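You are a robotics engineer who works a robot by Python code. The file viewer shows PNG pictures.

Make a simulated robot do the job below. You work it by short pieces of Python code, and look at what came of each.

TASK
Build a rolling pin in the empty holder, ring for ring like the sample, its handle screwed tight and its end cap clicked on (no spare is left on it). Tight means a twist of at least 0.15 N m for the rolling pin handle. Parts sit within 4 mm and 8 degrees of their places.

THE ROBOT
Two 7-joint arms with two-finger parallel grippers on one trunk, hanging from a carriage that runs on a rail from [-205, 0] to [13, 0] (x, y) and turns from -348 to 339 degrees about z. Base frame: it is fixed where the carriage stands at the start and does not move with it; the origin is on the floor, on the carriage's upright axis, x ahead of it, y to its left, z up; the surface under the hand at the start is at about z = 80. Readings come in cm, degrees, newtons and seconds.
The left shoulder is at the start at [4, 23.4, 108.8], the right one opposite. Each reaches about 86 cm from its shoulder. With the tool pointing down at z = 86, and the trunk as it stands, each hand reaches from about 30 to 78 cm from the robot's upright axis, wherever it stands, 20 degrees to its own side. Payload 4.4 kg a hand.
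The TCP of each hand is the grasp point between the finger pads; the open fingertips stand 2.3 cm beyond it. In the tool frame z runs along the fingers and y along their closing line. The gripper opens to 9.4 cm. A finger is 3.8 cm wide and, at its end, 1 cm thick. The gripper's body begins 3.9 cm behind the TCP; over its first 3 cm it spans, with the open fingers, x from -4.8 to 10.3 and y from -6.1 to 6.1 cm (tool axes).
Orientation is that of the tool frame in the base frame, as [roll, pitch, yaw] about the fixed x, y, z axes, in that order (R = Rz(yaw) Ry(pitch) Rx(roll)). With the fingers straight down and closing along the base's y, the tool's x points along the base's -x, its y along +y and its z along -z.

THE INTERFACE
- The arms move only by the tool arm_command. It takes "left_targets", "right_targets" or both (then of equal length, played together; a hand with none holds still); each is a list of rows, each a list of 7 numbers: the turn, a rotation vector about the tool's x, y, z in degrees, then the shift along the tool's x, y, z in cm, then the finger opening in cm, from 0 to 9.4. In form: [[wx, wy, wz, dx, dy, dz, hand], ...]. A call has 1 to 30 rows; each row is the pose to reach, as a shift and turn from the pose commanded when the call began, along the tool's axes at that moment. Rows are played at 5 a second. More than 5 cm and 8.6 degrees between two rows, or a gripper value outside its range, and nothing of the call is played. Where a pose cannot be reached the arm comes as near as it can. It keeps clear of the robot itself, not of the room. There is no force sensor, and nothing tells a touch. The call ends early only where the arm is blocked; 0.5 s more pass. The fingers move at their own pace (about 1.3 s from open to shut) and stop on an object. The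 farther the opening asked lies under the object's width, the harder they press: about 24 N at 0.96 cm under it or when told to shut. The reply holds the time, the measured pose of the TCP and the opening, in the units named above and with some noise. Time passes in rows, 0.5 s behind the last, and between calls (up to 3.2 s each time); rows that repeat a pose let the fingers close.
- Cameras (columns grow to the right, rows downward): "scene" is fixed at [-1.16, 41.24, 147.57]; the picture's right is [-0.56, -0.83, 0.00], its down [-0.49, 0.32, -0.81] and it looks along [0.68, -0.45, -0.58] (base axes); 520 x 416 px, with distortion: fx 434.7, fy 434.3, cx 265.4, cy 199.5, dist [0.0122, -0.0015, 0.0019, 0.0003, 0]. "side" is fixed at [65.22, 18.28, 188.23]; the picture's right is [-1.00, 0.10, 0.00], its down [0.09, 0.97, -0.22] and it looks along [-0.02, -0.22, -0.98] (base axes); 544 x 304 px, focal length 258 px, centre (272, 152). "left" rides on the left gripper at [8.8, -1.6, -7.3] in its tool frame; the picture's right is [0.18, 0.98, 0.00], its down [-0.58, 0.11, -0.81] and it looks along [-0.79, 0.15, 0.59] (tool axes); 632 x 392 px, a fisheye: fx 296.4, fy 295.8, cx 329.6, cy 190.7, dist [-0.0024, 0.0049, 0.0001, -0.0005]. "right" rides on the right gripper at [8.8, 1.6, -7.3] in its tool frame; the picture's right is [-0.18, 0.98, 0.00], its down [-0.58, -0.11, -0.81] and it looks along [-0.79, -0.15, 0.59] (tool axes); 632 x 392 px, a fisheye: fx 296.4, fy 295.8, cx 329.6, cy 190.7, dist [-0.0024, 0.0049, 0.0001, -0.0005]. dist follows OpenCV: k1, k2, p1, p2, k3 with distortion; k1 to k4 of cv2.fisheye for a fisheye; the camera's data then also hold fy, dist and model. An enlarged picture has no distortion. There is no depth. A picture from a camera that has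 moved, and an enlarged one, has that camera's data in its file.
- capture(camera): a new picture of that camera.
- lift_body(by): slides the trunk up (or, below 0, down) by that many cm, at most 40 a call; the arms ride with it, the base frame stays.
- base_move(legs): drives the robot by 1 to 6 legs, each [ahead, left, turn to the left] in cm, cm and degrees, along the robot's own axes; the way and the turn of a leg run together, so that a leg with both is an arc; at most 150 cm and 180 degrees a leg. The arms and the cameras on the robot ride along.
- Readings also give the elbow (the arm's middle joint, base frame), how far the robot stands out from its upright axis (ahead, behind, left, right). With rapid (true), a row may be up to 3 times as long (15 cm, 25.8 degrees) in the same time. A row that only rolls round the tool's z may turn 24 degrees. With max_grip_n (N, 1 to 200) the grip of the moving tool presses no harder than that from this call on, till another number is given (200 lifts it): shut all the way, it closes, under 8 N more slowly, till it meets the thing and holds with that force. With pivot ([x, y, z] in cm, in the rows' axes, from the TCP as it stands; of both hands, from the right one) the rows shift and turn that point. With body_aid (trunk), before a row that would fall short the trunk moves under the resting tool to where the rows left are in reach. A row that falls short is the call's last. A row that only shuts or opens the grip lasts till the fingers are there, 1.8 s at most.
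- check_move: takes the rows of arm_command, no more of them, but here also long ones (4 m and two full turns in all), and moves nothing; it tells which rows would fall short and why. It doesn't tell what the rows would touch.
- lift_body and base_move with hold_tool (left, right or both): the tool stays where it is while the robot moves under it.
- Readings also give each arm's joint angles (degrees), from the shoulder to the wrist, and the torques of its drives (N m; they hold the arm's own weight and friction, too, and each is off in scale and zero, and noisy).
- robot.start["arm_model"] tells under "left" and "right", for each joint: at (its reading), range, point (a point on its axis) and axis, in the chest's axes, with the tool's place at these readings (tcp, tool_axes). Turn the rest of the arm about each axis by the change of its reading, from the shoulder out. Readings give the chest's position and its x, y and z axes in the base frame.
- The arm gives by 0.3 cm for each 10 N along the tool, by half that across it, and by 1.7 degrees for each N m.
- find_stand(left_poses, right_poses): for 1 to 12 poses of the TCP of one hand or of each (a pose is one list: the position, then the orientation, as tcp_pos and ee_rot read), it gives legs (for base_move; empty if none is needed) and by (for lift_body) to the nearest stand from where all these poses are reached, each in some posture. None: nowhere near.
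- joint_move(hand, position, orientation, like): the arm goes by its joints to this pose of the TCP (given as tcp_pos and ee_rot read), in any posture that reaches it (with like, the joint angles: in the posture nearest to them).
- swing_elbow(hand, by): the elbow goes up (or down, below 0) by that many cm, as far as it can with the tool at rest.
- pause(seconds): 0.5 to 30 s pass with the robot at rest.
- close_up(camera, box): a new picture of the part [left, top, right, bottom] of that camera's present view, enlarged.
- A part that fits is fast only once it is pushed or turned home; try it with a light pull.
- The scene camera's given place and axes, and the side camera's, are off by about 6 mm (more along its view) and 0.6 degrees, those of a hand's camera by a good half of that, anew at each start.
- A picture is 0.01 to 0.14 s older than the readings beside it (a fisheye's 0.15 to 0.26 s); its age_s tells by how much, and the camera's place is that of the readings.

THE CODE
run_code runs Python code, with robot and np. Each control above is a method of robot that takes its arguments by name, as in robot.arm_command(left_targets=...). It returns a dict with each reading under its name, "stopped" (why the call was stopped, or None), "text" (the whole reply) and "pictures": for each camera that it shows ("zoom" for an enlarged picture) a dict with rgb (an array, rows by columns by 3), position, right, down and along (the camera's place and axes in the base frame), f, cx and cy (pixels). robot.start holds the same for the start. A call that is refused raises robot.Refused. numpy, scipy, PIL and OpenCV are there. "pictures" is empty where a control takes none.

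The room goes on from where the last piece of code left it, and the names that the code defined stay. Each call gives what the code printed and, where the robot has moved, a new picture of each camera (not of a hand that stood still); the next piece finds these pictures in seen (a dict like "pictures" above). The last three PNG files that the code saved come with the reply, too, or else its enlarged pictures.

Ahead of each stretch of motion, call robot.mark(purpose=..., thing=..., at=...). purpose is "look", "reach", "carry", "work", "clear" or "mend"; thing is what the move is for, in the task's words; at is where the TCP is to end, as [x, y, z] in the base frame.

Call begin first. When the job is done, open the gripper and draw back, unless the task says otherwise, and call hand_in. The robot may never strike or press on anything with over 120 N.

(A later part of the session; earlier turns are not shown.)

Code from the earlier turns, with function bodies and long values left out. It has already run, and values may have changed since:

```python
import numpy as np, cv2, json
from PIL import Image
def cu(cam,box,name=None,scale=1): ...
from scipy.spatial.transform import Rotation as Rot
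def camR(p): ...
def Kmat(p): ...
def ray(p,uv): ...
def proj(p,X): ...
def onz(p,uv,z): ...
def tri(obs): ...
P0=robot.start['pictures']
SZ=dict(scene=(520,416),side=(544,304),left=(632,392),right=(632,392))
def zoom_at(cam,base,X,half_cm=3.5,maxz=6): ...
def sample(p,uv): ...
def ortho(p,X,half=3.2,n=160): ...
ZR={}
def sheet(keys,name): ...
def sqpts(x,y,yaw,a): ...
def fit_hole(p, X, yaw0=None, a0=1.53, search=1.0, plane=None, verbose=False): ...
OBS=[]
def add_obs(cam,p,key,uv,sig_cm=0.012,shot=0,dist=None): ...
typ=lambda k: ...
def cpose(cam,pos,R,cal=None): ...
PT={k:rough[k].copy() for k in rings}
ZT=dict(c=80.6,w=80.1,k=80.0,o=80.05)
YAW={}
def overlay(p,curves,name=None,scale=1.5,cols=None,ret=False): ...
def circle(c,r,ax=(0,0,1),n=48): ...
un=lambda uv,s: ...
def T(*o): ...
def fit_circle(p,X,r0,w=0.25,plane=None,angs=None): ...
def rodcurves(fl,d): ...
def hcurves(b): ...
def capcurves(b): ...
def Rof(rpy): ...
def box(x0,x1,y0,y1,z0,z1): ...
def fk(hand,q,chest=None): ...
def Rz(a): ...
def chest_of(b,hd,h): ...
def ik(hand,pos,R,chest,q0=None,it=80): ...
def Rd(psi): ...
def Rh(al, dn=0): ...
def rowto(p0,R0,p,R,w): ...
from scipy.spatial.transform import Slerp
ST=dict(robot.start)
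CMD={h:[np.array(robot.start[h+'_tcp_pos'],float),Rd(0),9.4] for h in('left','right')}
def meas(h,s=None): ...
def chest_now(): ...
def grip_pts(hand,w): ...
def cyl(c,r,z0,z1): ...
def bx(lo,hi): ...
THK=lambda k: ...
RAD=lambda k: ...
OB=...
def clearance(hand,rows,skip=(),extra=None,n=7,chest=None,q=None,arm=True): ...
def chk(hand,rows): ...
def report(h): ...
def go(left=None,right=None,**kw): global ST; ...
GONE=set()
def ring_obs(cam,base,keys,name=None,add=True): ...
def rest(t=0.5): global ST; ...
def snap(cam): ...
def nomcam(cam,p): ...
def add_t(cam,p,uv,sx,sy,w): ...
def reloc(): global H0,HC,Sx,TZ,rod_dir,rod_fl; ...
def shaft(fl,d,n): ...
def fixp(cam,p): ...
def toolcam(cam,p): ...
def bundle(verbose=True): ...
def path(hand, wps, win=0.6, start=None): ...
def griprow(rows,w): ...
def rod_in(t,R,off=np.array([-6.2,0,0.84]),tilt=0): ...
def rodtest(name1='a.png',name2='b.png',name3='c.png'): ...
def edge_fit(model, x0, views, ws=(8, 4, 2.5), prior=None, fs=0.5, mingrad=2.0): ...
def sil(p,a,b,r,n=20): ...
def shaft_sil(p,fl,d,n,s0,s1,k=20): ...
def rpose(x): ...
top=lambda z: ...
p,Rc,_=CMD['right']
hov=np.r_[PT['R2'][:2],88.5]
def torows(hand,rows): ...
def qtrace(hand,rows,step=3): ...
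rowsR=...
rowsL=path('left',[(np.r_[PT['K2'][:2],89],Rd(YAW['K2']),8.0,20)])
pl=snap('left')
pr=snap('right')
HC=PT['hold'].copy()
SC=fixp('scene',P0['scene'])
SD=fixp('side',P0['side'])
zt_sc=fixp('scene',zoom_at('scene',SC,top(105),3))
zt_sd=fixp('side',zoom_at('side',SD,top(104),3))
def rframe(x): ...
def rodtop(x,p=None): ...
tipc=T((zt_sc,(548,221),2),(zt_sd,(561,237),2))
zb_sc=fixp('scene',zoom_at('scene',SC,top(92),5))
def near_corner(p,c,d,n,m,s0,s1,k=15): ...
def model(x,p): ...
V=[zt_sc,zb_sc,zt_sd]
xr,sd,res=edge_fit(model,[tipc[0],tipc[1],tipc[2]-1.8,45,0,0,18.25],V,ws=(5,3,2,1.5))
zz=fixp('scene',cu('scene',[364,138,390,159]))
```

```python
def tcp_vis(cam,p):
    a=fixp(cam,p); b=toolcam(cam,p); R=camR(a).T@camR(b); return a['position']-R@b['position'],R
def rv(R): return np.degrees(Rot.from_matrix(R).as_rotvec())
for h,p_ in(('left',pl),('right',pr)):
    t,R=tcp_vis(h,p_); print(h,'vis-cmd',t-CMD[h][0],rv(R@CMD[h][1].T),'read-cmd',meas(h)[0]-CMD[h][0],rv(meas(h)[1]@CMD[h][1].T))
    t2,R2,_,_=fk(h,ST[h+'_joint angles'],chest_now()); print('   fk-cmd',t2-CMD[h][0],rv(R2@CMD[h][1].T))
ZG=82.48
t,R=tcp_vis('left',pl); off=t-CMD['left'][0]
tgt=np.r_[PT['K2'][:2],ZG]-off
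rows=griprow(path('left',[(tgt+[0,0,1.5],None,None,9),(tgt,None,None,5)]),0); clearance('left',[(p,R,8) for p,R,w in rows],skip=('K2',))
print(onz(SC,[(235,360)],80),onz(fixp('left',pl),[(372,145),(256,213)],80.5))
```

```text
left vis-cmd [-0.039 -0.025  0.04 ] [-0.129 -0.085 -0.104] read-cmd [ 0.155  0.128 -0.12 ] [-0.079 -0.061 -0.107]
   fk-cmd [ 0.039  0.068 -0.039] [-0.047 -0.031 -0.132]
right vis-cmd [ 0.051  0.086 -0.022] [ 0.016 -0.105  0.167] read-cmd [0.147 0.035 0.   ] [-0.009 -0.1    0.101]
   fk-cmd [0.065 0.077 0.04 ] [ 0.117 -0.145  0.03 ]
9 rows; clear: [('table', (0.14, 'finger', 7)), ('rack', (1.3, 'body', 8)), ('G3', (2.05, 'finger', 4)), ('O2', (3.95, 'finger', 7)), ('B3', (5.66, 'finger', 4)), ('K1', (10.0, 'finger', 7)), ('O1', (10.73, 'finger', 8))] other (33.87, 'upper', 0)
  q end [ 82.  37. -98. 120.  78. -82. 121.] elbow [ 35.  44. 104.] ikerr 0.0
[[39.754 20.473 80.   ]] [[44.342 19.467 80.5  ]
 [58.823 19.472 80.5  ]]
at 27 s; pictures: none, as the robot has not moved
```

```python
ROD=xr.copy(); ZTIP=108.6
OB['rod']=cyl(ROD,1.0,88,107.2); OB['stud']=cyl(ROD,.5,107,ZTIP)
def ringpts(k): return np.vstack([circle([0,0,z],RAD(k),(0,0,1),16) for z in(2.48,2.48-THK(k))]+[circle([0,0,2.48],1.2,(0,0,1),8)])
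def carry_rows(hand,k,psi,zh,off=np.zeros(3)):
    p,R,w=CMD[hand]; tg=np.r_[ROD[:2],zh]-off; d=p[:2]-tg[:2]; L=np.linalg.norm(d); d/=L
    a=min(8.5,L); R2=Rd(psi); sl=Slerp([0,1],Rot.from_matrix([R,R2]))
    wps=[(p+[0,0,3.5],None,None,10),(np.r_[tg[:2]+d*a,zh-.3],sl(.85).as_matrix(),None,21),(np.r_[tg[:2]+d*2.5,zh+.5],R2,None,14),(tg,None,None,7)]
    return path(hand,wps,win=0.7)
s=go(left=rows)
OB.pop('K2'); GONE.add('K2')
rows=carry_rows('left','K2',ROD[3],112.1); clearance('left',[(p,R,6.4) for p,R,w in rows],extra=ringpts('K2'),skip=('table',))
assert 6.0<ST['left_width']<6.6
robot.mark(purpose='carry',thing='first black ring',at=[float(ROD[0]),float(ROD[1]),106.0])
s=go(left=rows); rest()
pl=snap('left'); zr=cu('left',[240,0,420,230],'a.png',1.5); cu('scene',[345,110,415,180],'b.png',2)
```

```text
left t 29.8 tcp [42.14 11.9  83.16] err [ 0.22 -0.02  0.72] [ 0.19 -0.74 -0.11] w 0.0 q [80.1, 37.3, -95.0, 120.0, 77.0, -84.5, 121.3] elbow [35.23, 43.68, 103.29] chest [0.14, 0.07, 108.8] tq [9.44, 1.76, 1.69, 0.49, 0.08, 0.17, 0.16]
TEXT ["left joints allow a turn about the tool's z of: [290.0, -50.0]"]
18 rows; clear: [('stud', (1.14, 'load', 15)), ('rack', (1.3, 'body', 1)), ('G3', (2.34, 'finger', 1)), ('rod', (2.43, 'load', 17)), ('O2', (4.72, 'finger', 0)), ('B3', (5.45, 'load', 0)), ('other', (9.07, 'finger', 17))] other (9.07, 'finger', 17)
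  q end [ 120.  -11. -100.   64.  124.  -90.  117.] elbow [ 36.  13. 127.] ikerr 0.0
Traceback (most recent call last):
  File "code33", line 13, in <module>
    assert 6.0<ST['left_width']<6.6
           ^^^^^^^^^^^^^^^^^^^^^^^^
AssertionError
at 30 s; pictures: scene, left, side
```

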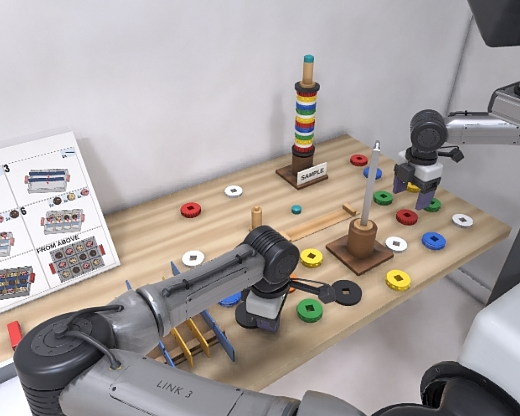

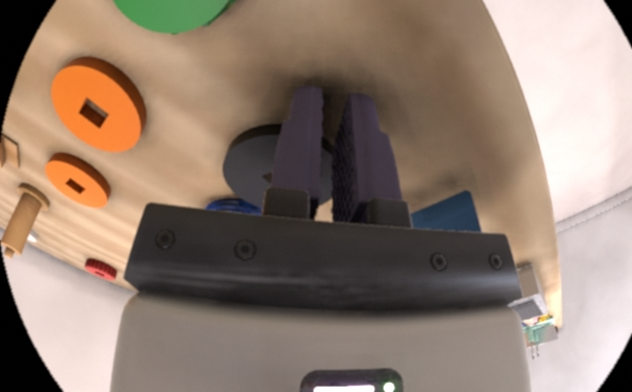

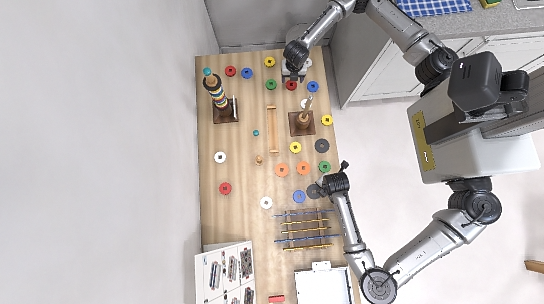

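```python
print(np.array(torows('left',[(tgt,CMD['left'][1],0)])), tgt)
a=cu('left',[200,70,420,235],'a.png',1.6); b=cu('scene',[215,280,305,352],'b.png',2); c=cu('side',[290,170,350,204],'c.png',2)
```

```text
[[0. 0. 0. 0. 0. 0. 0.]] [41.923 11.92  82.44 ]
2.56 times; it has an f, cx and cy of its own (632, 632, 3)
5.78 times; it has an f, cx and cy of its own (417, 520, 3)
8.94 times; it has an f, cx and cy of its own (304, 544, 3)
at 30 s; pictures: a.png, b.png, c.png
```

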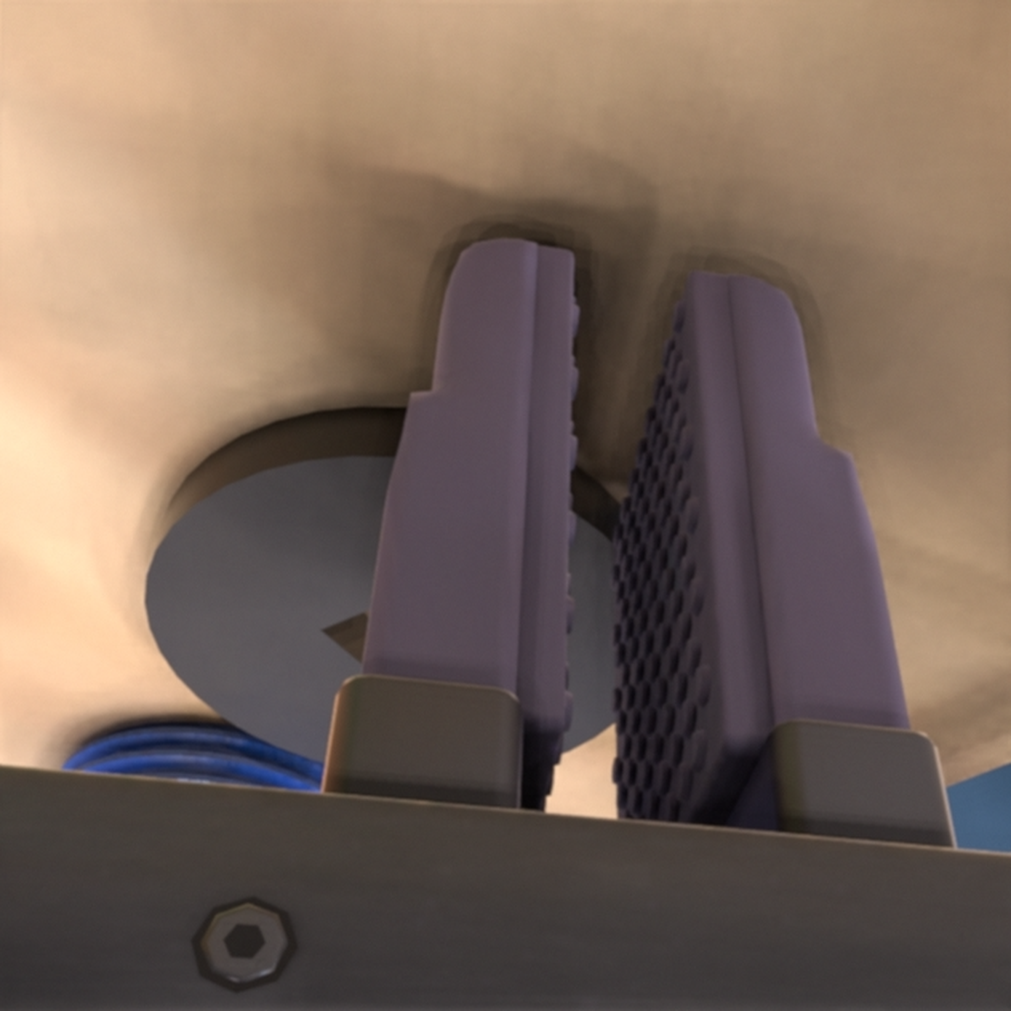

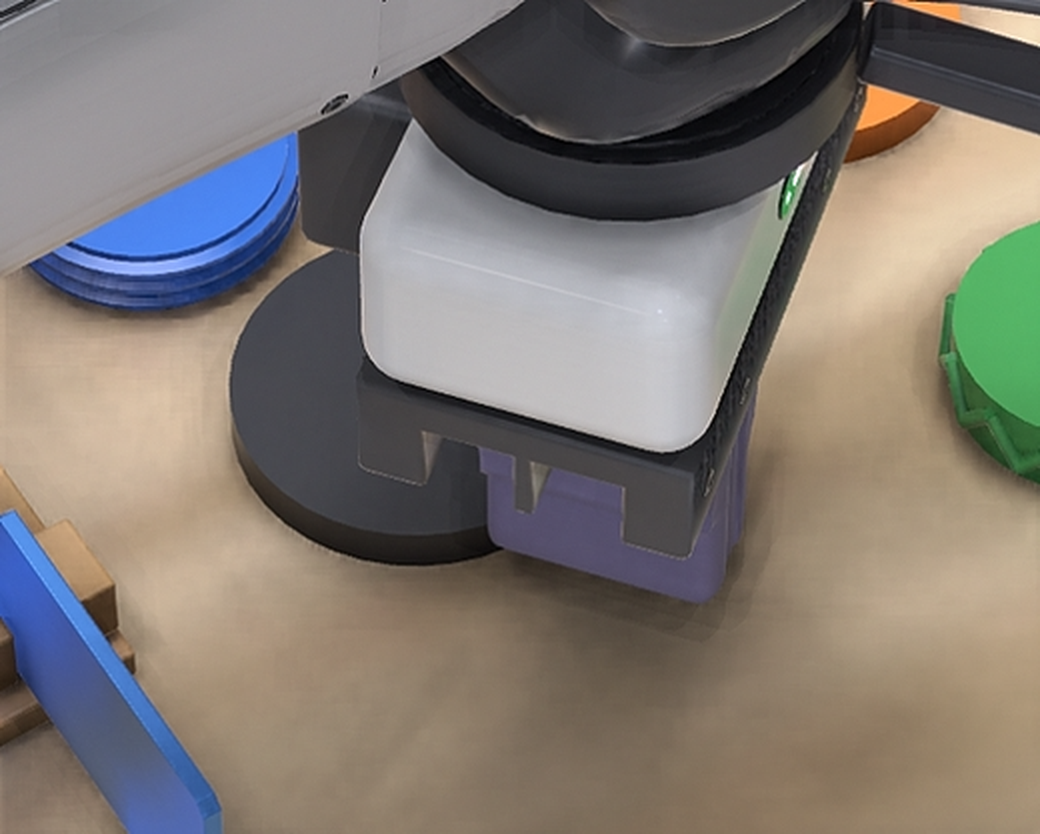

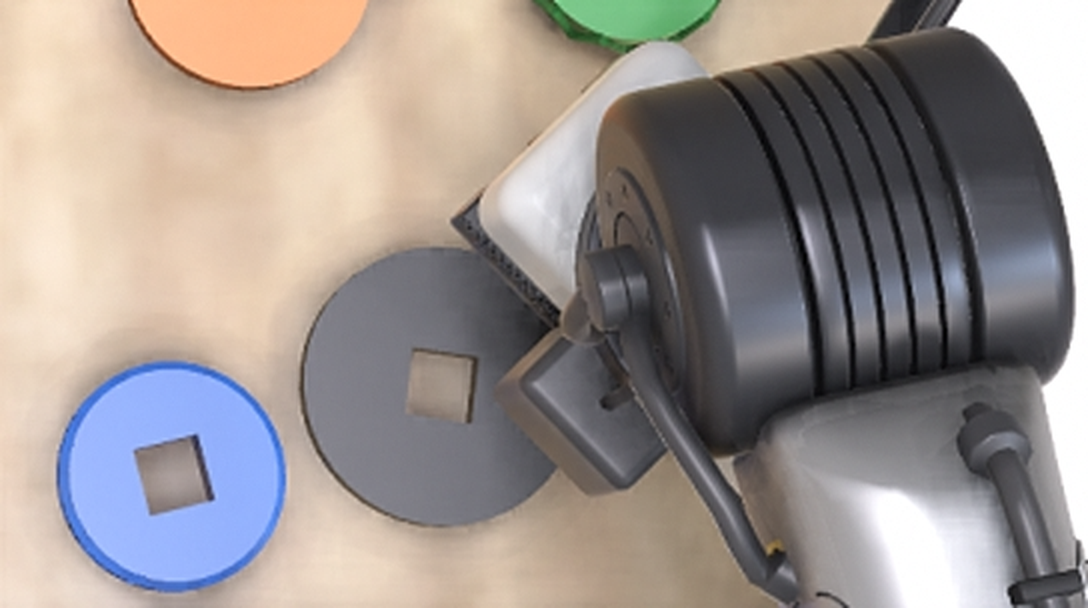

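```python
h=fit_hole(fixp('side',c),np.array([46.3,12.7,ZT['k']]),None,1.52,1.0); print(h)
t,R=meas('left'); print(R.T@(np.array([h['x'],h['y'],80.8])-t))
zr1=fixp('side',cu('side',[265,195,345,240],'a.png',2)); zr2=fixp('scene',cu('scene',[150,255,260,375],'b.png',2))
tc=toolcam('left',a); w=1.0
overlay(tc,box(-1.9,1.9,w/2,w/2+1,2.3,0)+box(-1.9,1.9,-w/2,-w/2-1,2.3,0)+[(circle([h['x'],h['y'],z],3.2)-t)@R for z in(80,80.8)],'c.png',1.6)
```

```text
{'x': np.float64(46.40456143331446), 'y': np.float64(12.90502612486722), 'yaw': np.float64(-14.53463239260682), 'a': np.float64(1.542902251247797), 'rms': 0.011168259983934059, 'uv': array([220.533, 192.104]), 'corners': array([[201.866, 206.114],
       [235.107, 211.469],
       [239.149, 178.133],
       [206.011, 172.81 ]])}
[-3.963 -1.793  2.418]
6.76 times; it has an f, cx and cy of its own (304, 544, 3)
3.49 times; it has an f, cx and cy of its own (417, 520, 3)
at 30 s; pictures: a.png, b.png, c.png
```

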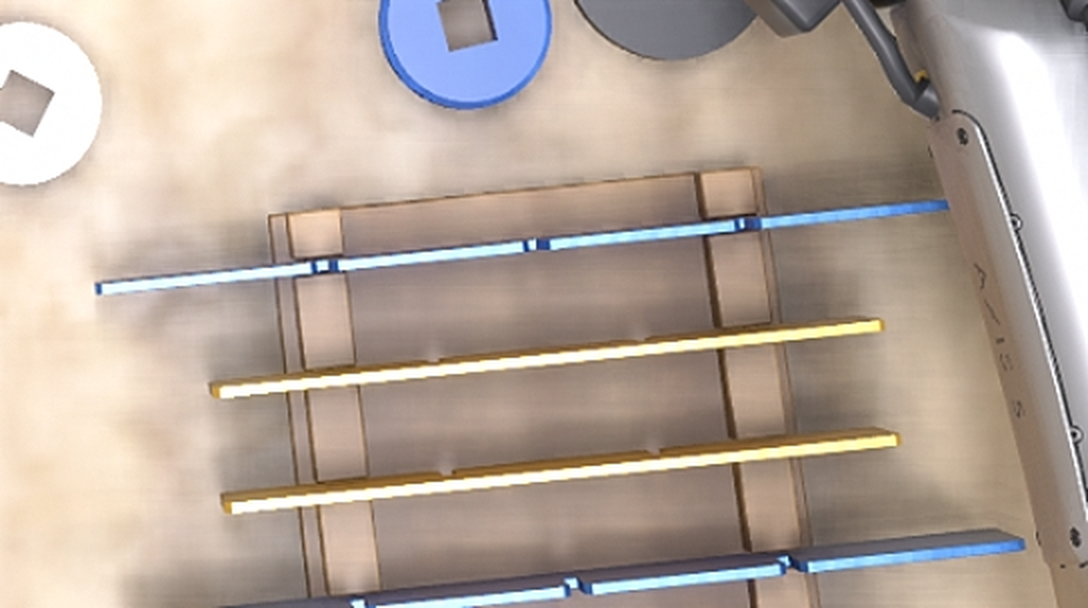

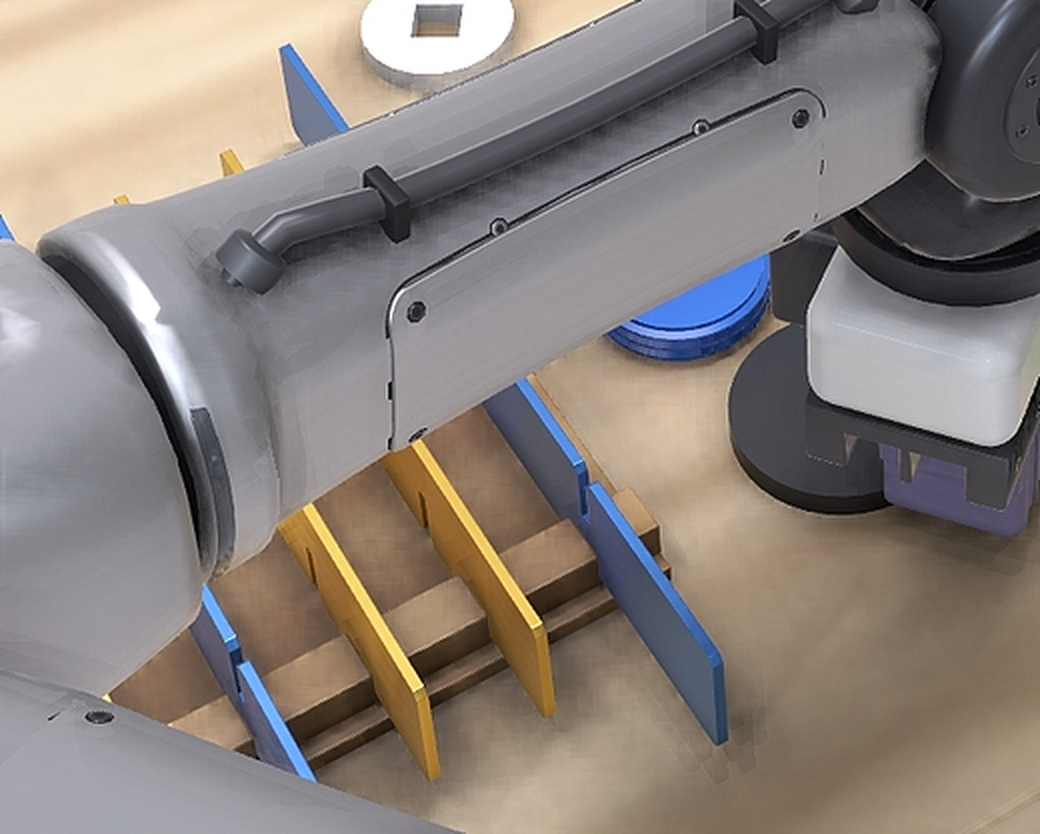

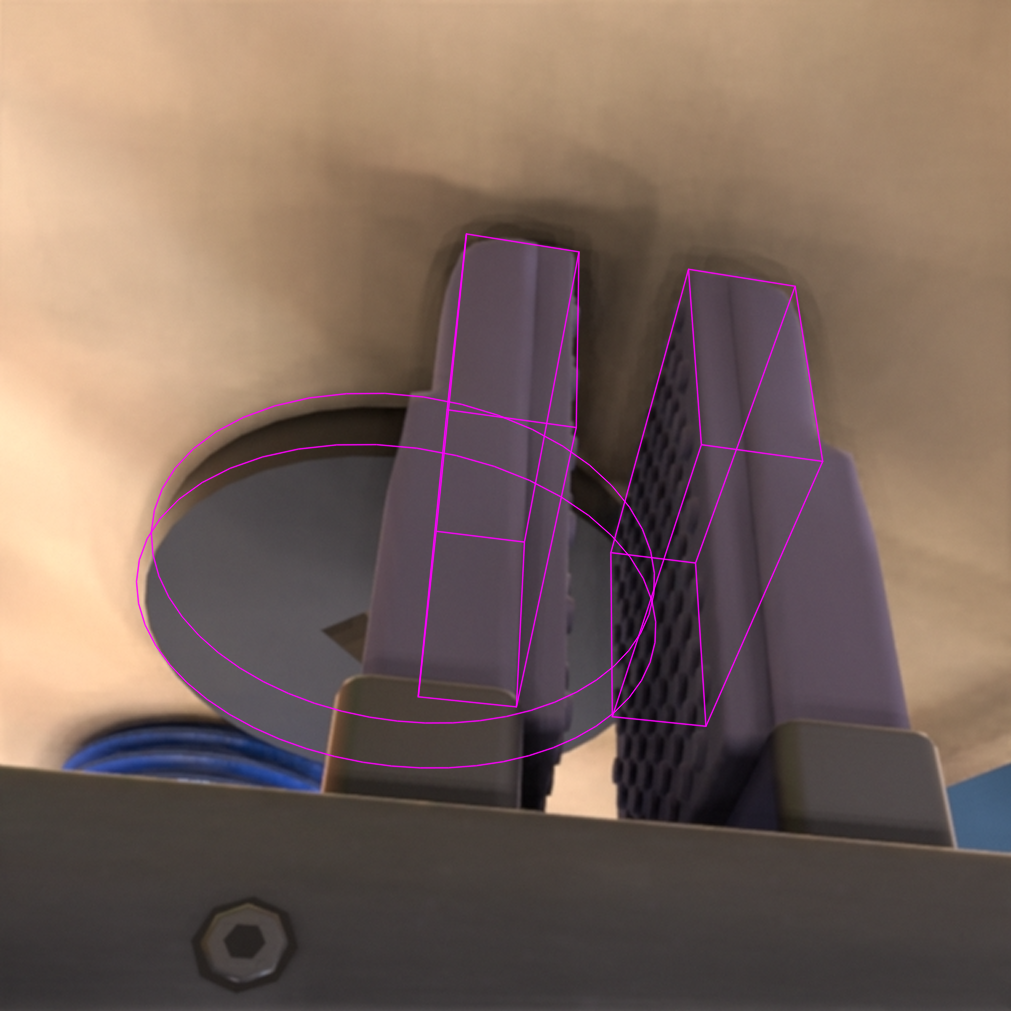

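```python
OB['rack']=bx([37,19.2,80],[66,40,85])
OBS[:]=[dict(o,key='K2old') if o['key']=='K2' else o for o in OBS]; PT['K2old']=PT['K2'].copy()
PT['K2']=np.array([h['x'],h['y'],ZT['k']]); YAW['K2']=-14.5; GONE.discard('K2')
OB['K2']=cyl(PT['K2'],3.2,80,80.8)
p,R,_=CMD['left']
rows=path('left',[(p+[0,0,2.5],None,0,6),(np.r_[PT['K2'][:2],86],Rd(YAW['K2']),8.0,10)]); clearance('left',rows[2:])
robot.mark(purpose='mend',thing='first black ring',at=[float(PT['K2'][0]),float(PT['K2'][1]),82.4])
s=go(left=rows); rest()
pl=snap('left')
for cam,b_ in(('left',pl),('side',P0['side']),('scene',P0['scene'])):
    z=fixp(cam,zoom_at(cam,fixp(cam,b_),PT['K2'],3.6)); h=fit_hole(z,PT['K2'],-14.5,1.52,.7); print(cam,{k:np.round(h[k],3) for k in('x','y','yaw','a','rms')})
    if cam=='left': overlay(z,[circle([h['x'],h['y'],z_],3.2) for z_ in(80,80.8)],'a.png',1.4)
```

```text
10 rows; clear: [('rack', (0.98, 'finger', 9)), ('K2', (0.99, 'finger', 0)), ('table', (1.79, 'finger', 0)), ('G3', (2.34, 'finger', 1)), ('B3', (2.78, 'finger', 9)), ('O2', (3.66, 'finger', 5)), ('O1', (10.2, 'finger', 6))] other (33.87, 'upper', 0)
  q end [ 85.  37. -95. 113.  83. -84.  62.] elbow [ 36.  44. 106.] ikerr 0.0
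left t 32.4 tcp [46.47 12.9  85.97] err [ 0.07 -0.01 -0.03] [-0.14  0.24  0.2 ] w 7.98 q [84.6, 37.2, -94.5, 112.6, 83.3, -84.5, 61.6] elbow [35.53, 43.37, 105.65] chest [-0.03, -0.05, 108.82] tq [15.39, 2.42, 6.21, 2.13, 0.03, -0.13, 0.21]
TEXT ["left joints allow a turn about the tool's z of: [230.0, -110.0]"]
left {'x': np.float64(46.15), 'y': np.float64(12.868), 'yaw': np.float64(-13.806), 'a': np.float64(1.528), 'rms': np.float64(0.001)}
side {'x': np.float64(46.956), 'y': np.float64(12.588), 'yaw': np.float64(-5.02), 'a': np.float64(1.592), 'rms': np.float64(0.021)}
scene {'x': np.float64(46.288), 'y': np.float64(12.904), 'yaw': np.float64(-13.827), 'a': np.float64(1.537), 'rms': np.float64(0.005)}
at 33 s; pictures: scene, left, side, a.png
```

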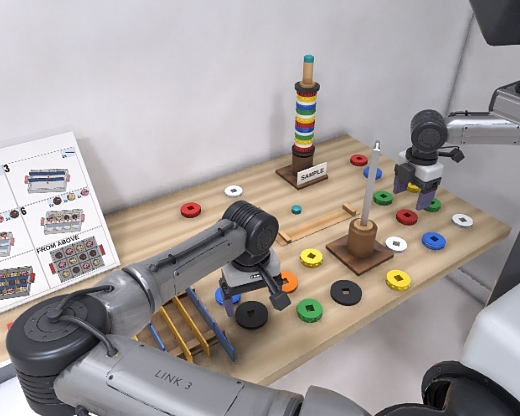

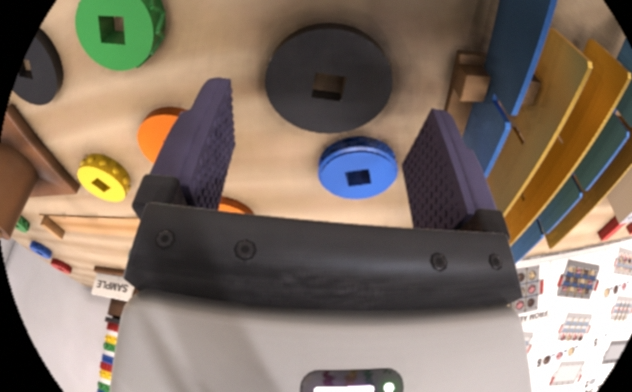

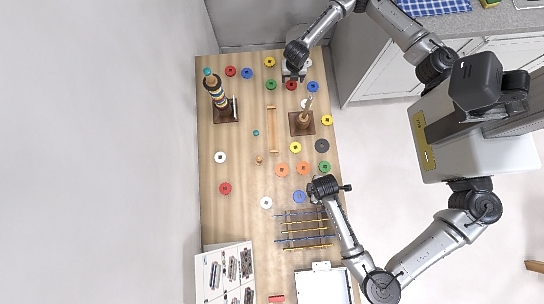

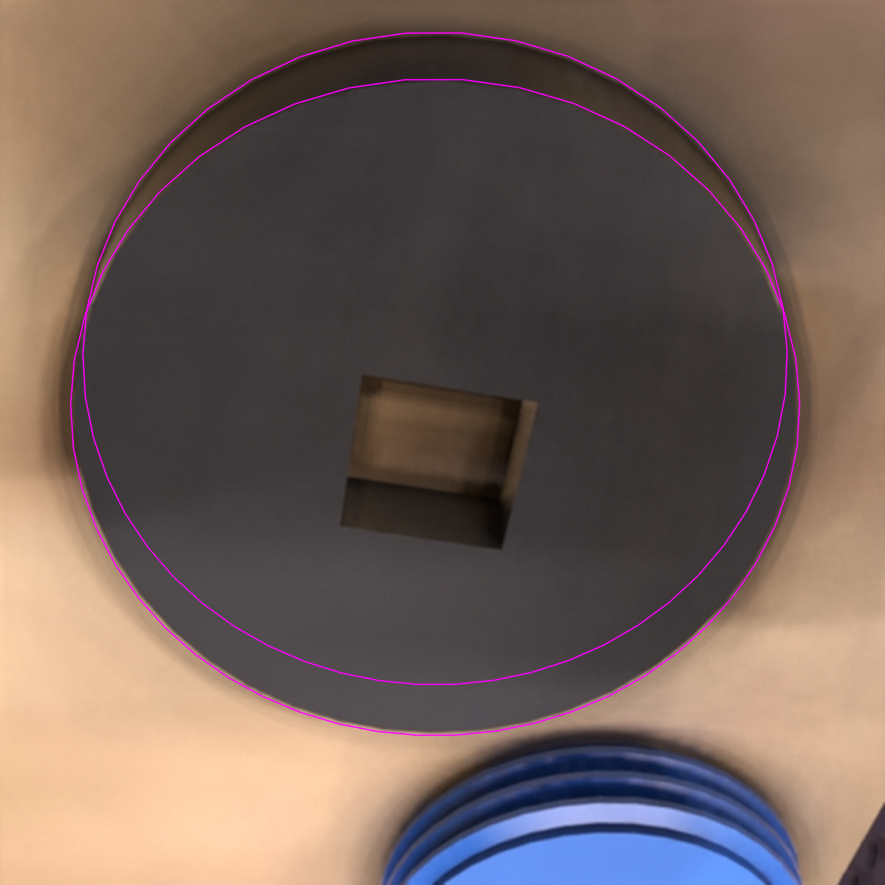

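```python
PT['K2'][:2]=[46.29,12.9]; YAW['K2']=-13.8
ring_obs('left',pl,['G3','B3','Y3','K1']); bundle(False)
z=fixp('left',zoom_at('left',fixp('left',pl),PT['K2'],3.6)); h=fit_hole(z,PT['K2'],-14,1.52,.7); PT['K2'][:2]=h['x'],h['y']; print(PT['K2'],h['yaw'],ZT)
t,R=tcp_vis('left',pl); off=t-CMD['left'][0]; print('off',off,rv(R@CMD['left'][1].T))
tgt=np.r_[PT['K2'][:2],82.38]-off
s=go(left=path('left',[(tgt,Rd(-13.8),None,5)])); rest()
pl=snap('left'); z=cu('left',[190,40,480,230]); t,R=tcp_vis('left',pl)
tc=toolcam('left',z); hh=fit_hole(tc,np.array([0,0,1.58]),0,1.53,.7); print({k:np.round(hh[k],3) for k in('x','y','yaw','a','rms')})
overlay(tc,box(-1.9,1.9,4,5,2.3,0)+box(-1.9,1.9,-4,-5,2.3,0)+[circle([hh['x'],hh['y'],z_],3.2) for z_ in(1.58,2.38)],'a.png',1.6)
cu('scene',[215,280,305,352],'b.png',2)
```

```text
G3 d [-0.103  0.039] {'yaw': -22.193, 'a': 1.516, 'rms': 0.0} ok
B3 d [-0.17  -0.041] {'yaw': 8.223, 'a': 1.526, 'rms': 0.001} ok
Y3 d [-0.196  0.128] {'yaw': 20.824, 'a': 1.513, 'rms': 0.003} ok
K1 d [-0.111  0.135] {'yaw': -28.029, 'a': 1.503, 'rms': 0.004} ok
[46.25  12.894 80.785] -13.731733843668293 {'c': np.float64(81.37968442736057), 'w': np.float64(80.78597454096476), 'k': np.float64(80.77032023011958), 'o': np.float64(80.78606431484313)}
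off [-0.126 -0.066  0.023] [-0.056  0.122  0.326]
left t 34.7 tcp [46.39 13.1  82.41] err [0.01 0.14 0.05] [-0.15  0.24  0.1 ] w 7.98 q [81.1, 36.8, -96.0, 111.3, 79.4, -82.0, 61.8] elbow [35.67, 43.48, 103.55] chest [-0.04, -0.05, 108.82] tq [15.16, 2.52, 6.13, 1.71, -0.08, 0.07, 0.18]
TEXT ["left joints allow a turn about the tool's z of: [230.0, -110.0]"]
1.80 times; it has an f, cx and cy of its own (632, 632, 3)
{'x': np.float64(0.042), 'y': np.float64(-0.039), 'yaw': np.float64(0.246), 'a': np.float64(1.525), 'rms': np.float64(0.005)}
5.78 times; it has an f, cx and cy of its own (417, 520, 3)
at 35 s; pictures: scene, left, side, a.png, b.png
```

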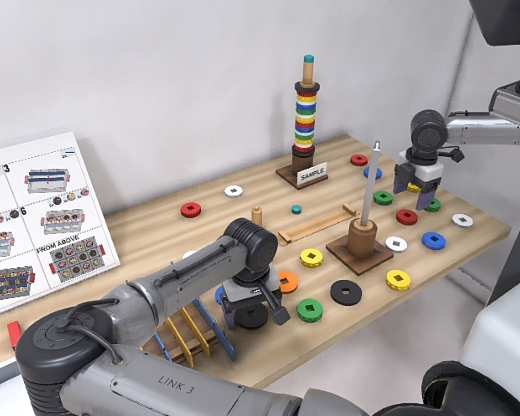

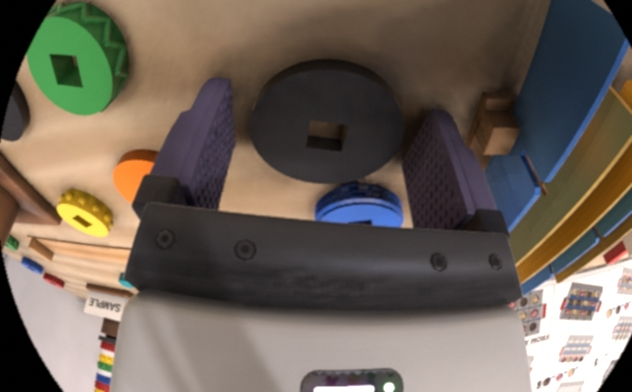

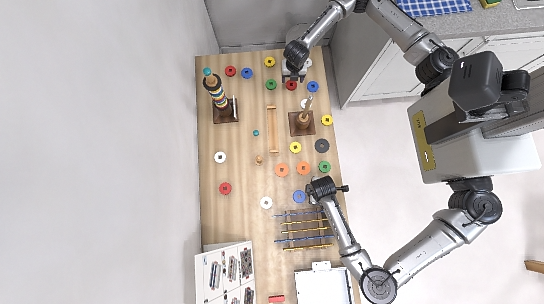

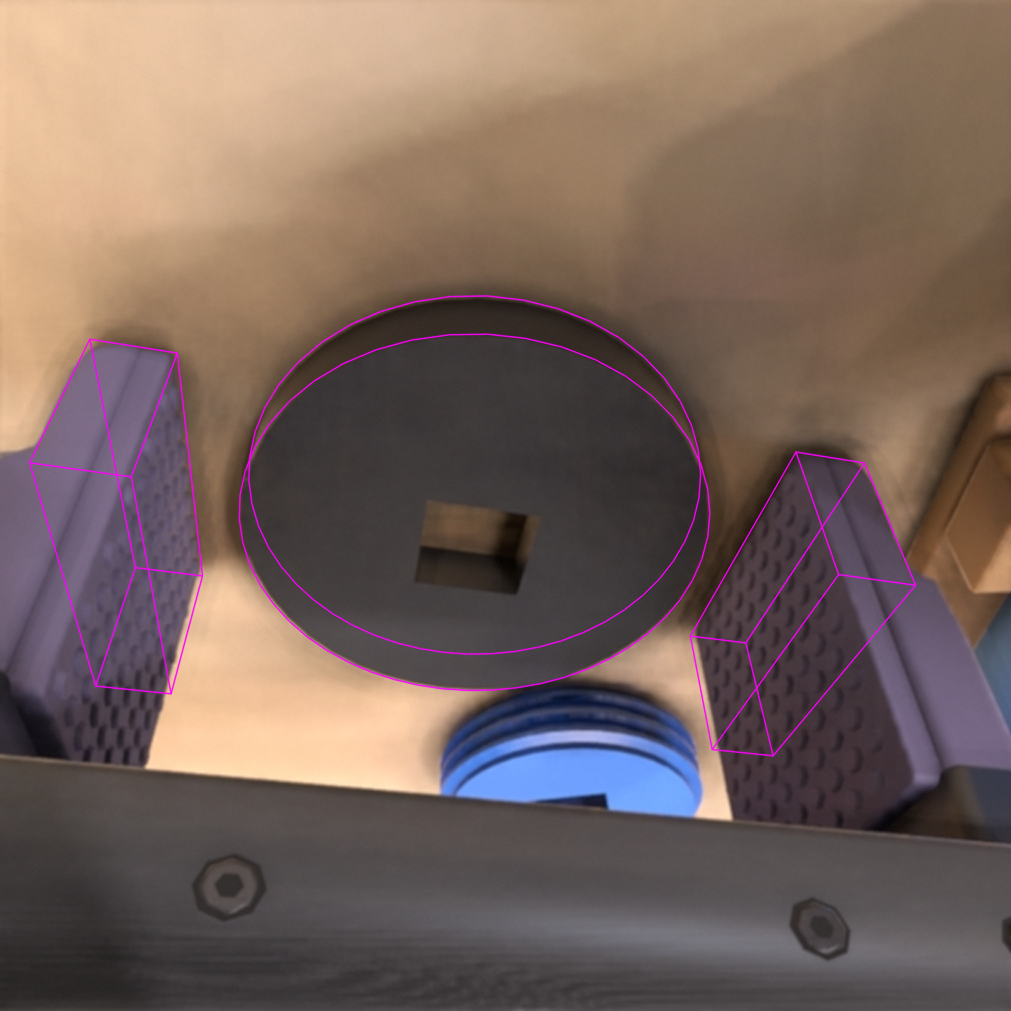

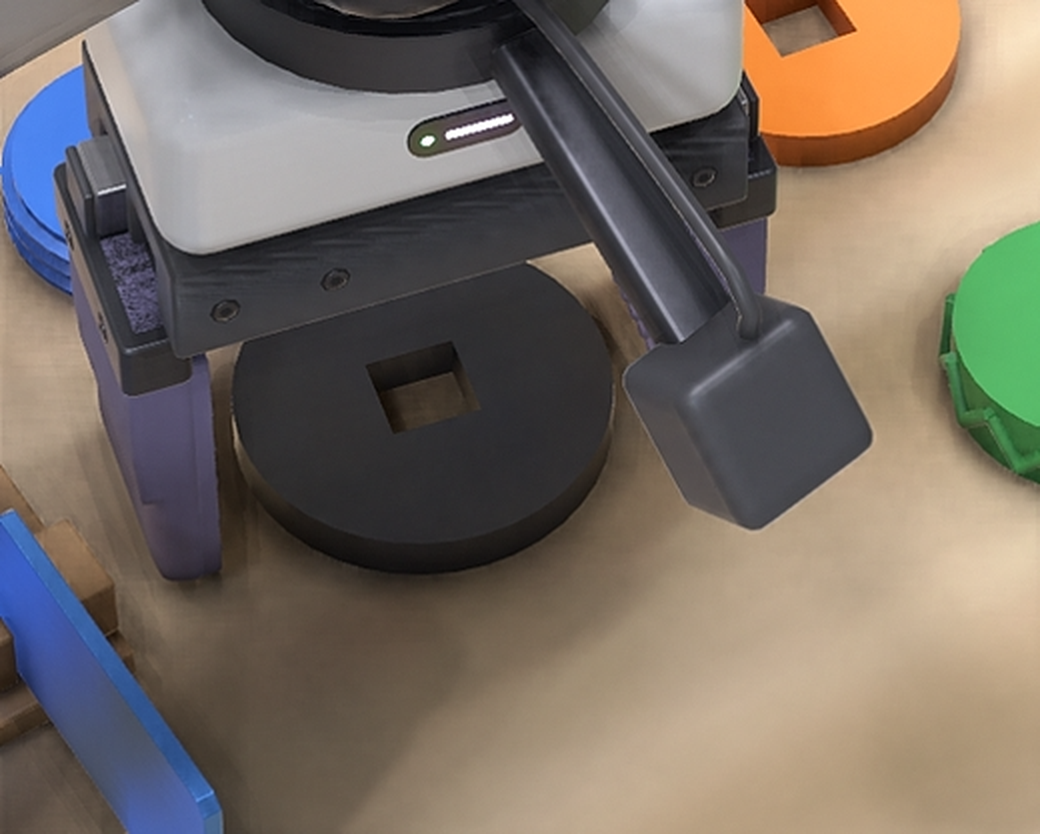

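```python
p,R,_=CMD['left']
s=go(left=[(p,R,6.0)],max_grip_n=7); rest(); report('left')
def inhand(hand,k,name=None,z0=None,verbose=True):
    # pose of the held ring in the tool frame: centre of top face, yaw, tilt
    box_=[225,30,435,215]
    z=robot.close_up(camera=hand,box=box_)['pictures']['zoom']; tc=toolcam(hand,z)
    zt=(2.38 if z0 is None else z0)-THK(k); r={'K':3.2}.get(k[0],2.4)
    hh=fit_hole(tc,np.array([0,0,zt]),0,1.53,.5)
    def frame(x): return np.array(x[:3]),Rot.from_rotvec(np.radians([x[4],x[5],0])).as_matrix()@Rz(x[3])
    def model(x,p):
        c,Rr=frame(x); out=[]
        for e in range(4):
            n=Rz(90*e)[:,0]; t_=Rz(90*e)[:,1]; out.append((n*.765+np.linspace(-.6,.6,16)[:,None]*t_)@Rr.T+c)
        for a0,a1 in((-55,55),(125,235)):
            a=np.radians(np.linspace(a0,a1,40)); out.append(np.c_[r*np.cos(a),r*np.sin(a),0*a]@Rr.T+c)
        return out
    x,sd,res=edge_fit(model,[hh['x'],hh['y'],zt,hh['yaw'],0,0],[tc],ws=(5,3,2),prior=np.array([1,1,.15,10,3,3]),mingrad=1.5)
    if verbose: print('hole only',{a:round(float(hh[a]),3) for a in('x','y','yaw','a','rms')},'\nfull',x,'sd',sd,res)
    if name: overlay(tc,model(x,tc),name,1.4)
    return x,hh
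x,hh=inhand('left','K2','a.png')
```

```text
left t 36.9 tcp [46.39 13.09 82.4 ] err [0.01 0.13 0.04] [-0.15  0.24  0.1 ] w 6.3 q [81.1, 36.8, -96.0, 111.2, 79.4, -82.0, 61.8] elbow [35.67, 43.48, 103.55] chest [-0.04, -0.05, 108.82] tq [15.39, 2.26, 6.31, 2.35, -0.04, -0.09, 0.28]
TEXT ["left joints allow a turn about the tool's z of: [230.0, -110.0]"]
left t 37.4 tcp [46.39 13.09 82.4 ] err [0.01 0.13 0.04] [-0.15  0.24  0.1 ] w 6.3 q [81.1, 36.8, -96.0, 111.2, 79.4, -82.0, 61.8] elbow [35.67, 43.48, 103.55] chest [-0.04, -0.05, 108.82] tq [15.76, 2.65, 5.85, 1.7, 0.09, 0.0, 0.17]
hole only {'x': 0.043, 'y': -0.012, 'yaw': 0.158, 'a': 1.527, 'rms': 0.003} 
full [-0.03  -0.     1.658  0.09  -0.166 -0.048] sd [0.006 0.002 0.008 0.225 0.067 0.077] [[0.18, 0.47, 0.18, 0.24, 0.2, 0.14]]
at 37 s; pictures: scene, left, side, a.png
```

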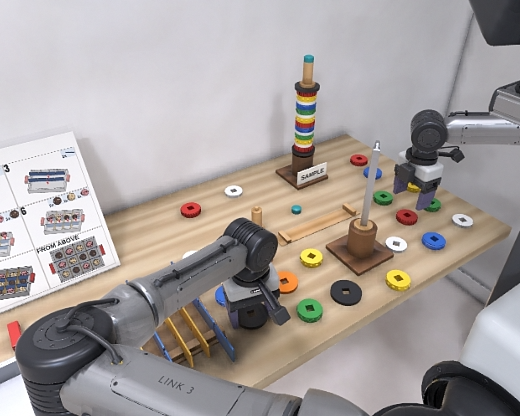

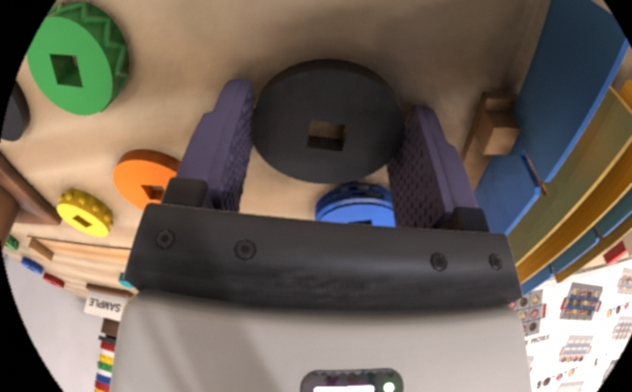

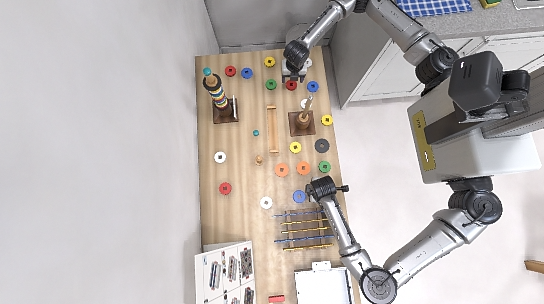

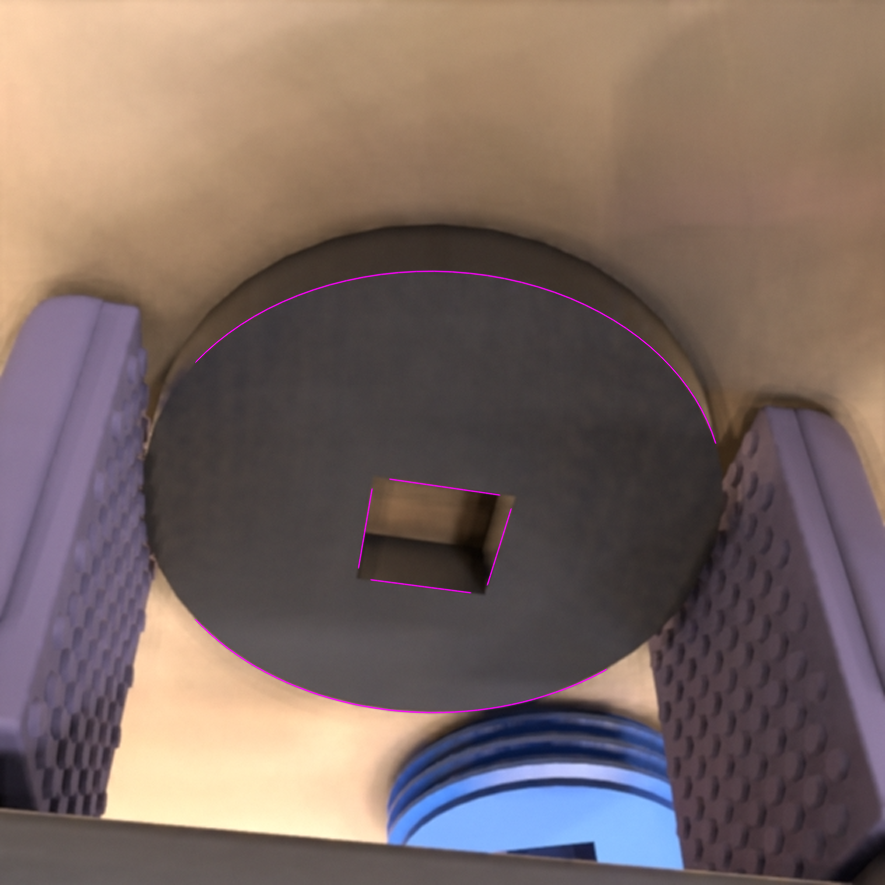

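```python
for k,r0 in(('K1',3.2),('W3',2.4),('O1',3.0),('Y3',2.4)):
    print(k,[round(float(fit_circle(fixp(c_,ZR[k,c_]),PT[k],r0,.1,angs=np.arange(0,360,5))['r']),3) for c_ in SZ if (k,c_) in ZR])
OB.pop('K2'); GONE.add('K2')
rows=carry_rows('left','K2',ROD[3],112.0); clearance('left',[(p,R,6.4) for p,R,w in rows],extra=ringpts('K2'),skip=('table',))
robot.mark(purpose='carry',thing='first black ring',at=[float(ROD[0]),float(ROD[1]),106.0])
s=go(left=rows); rest()
pl=snap('left'); x,hh=inhand('left','K2','a.png'); zsc=cu('scene',[345,110,415,180],'b.png',2)
```

```text
K1 [3.189, 3.192]
W3 [2.393, 2.411, 2.398, 2.404]
O1 [2.892, 2.898, 2.9, 2.894]
Y3 [2.4, 2.4, 2.398, 2.401]
18 rows; clear: [('B3', (0.88, 'load', 0)), ('stud', (1.04, 'load', 15)), ('rack', (1.27, 'finger', 0)), ('rod', (2.33, 'load', 17)), ('O2', (3.24, 'finger', 1)), ('G3', (3.98, 'finger', 0)), ('other', (9.2, 'finger', 17))] other (9.2, 'finger', 17)
  q end [ 121.  -11. -101.   63.  124.  -90.  117.] elbow [ 35.  13. 127.] ikerr 0.0
left t 41.4 tcp [ 48.15 -17.03 111.9 ] err [ 0.06 -0.03 -0.1 ] [-0.07  0.21 -0.21] w 6.3 q [109.1, -10.9, -82.8, 63.5, 105.6, -101.2, 122.2] elbow [37.9, 13.58, 120.75] chest [-0.01, -0.1, 108.81] tq [17.01, 7.61, 5.38, -1.78, 0.01, 0.09, 0.32]
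TEXT ["left joints allow a turn about the tool's z of: [290.0, -50.0]"]
hole only {'x': 0.047, 'y': -0.013, 'yaw': -0.021, 'a': 1.535, 'rms': 0.003} 
full [-0.042  0.003  1.674  0.129 -0.165 -0.07 ] sd [0.007 0.002 0.008 0.276 0.062 0.082] [[0.72, 0.44, 0.43, 0.89, 0.18, 0.07]]
5.95 times; it has an f, cx and cy of its own (417, 520, 3)
at 42 s; pictures: scene, left, side, a.png, b.png
```

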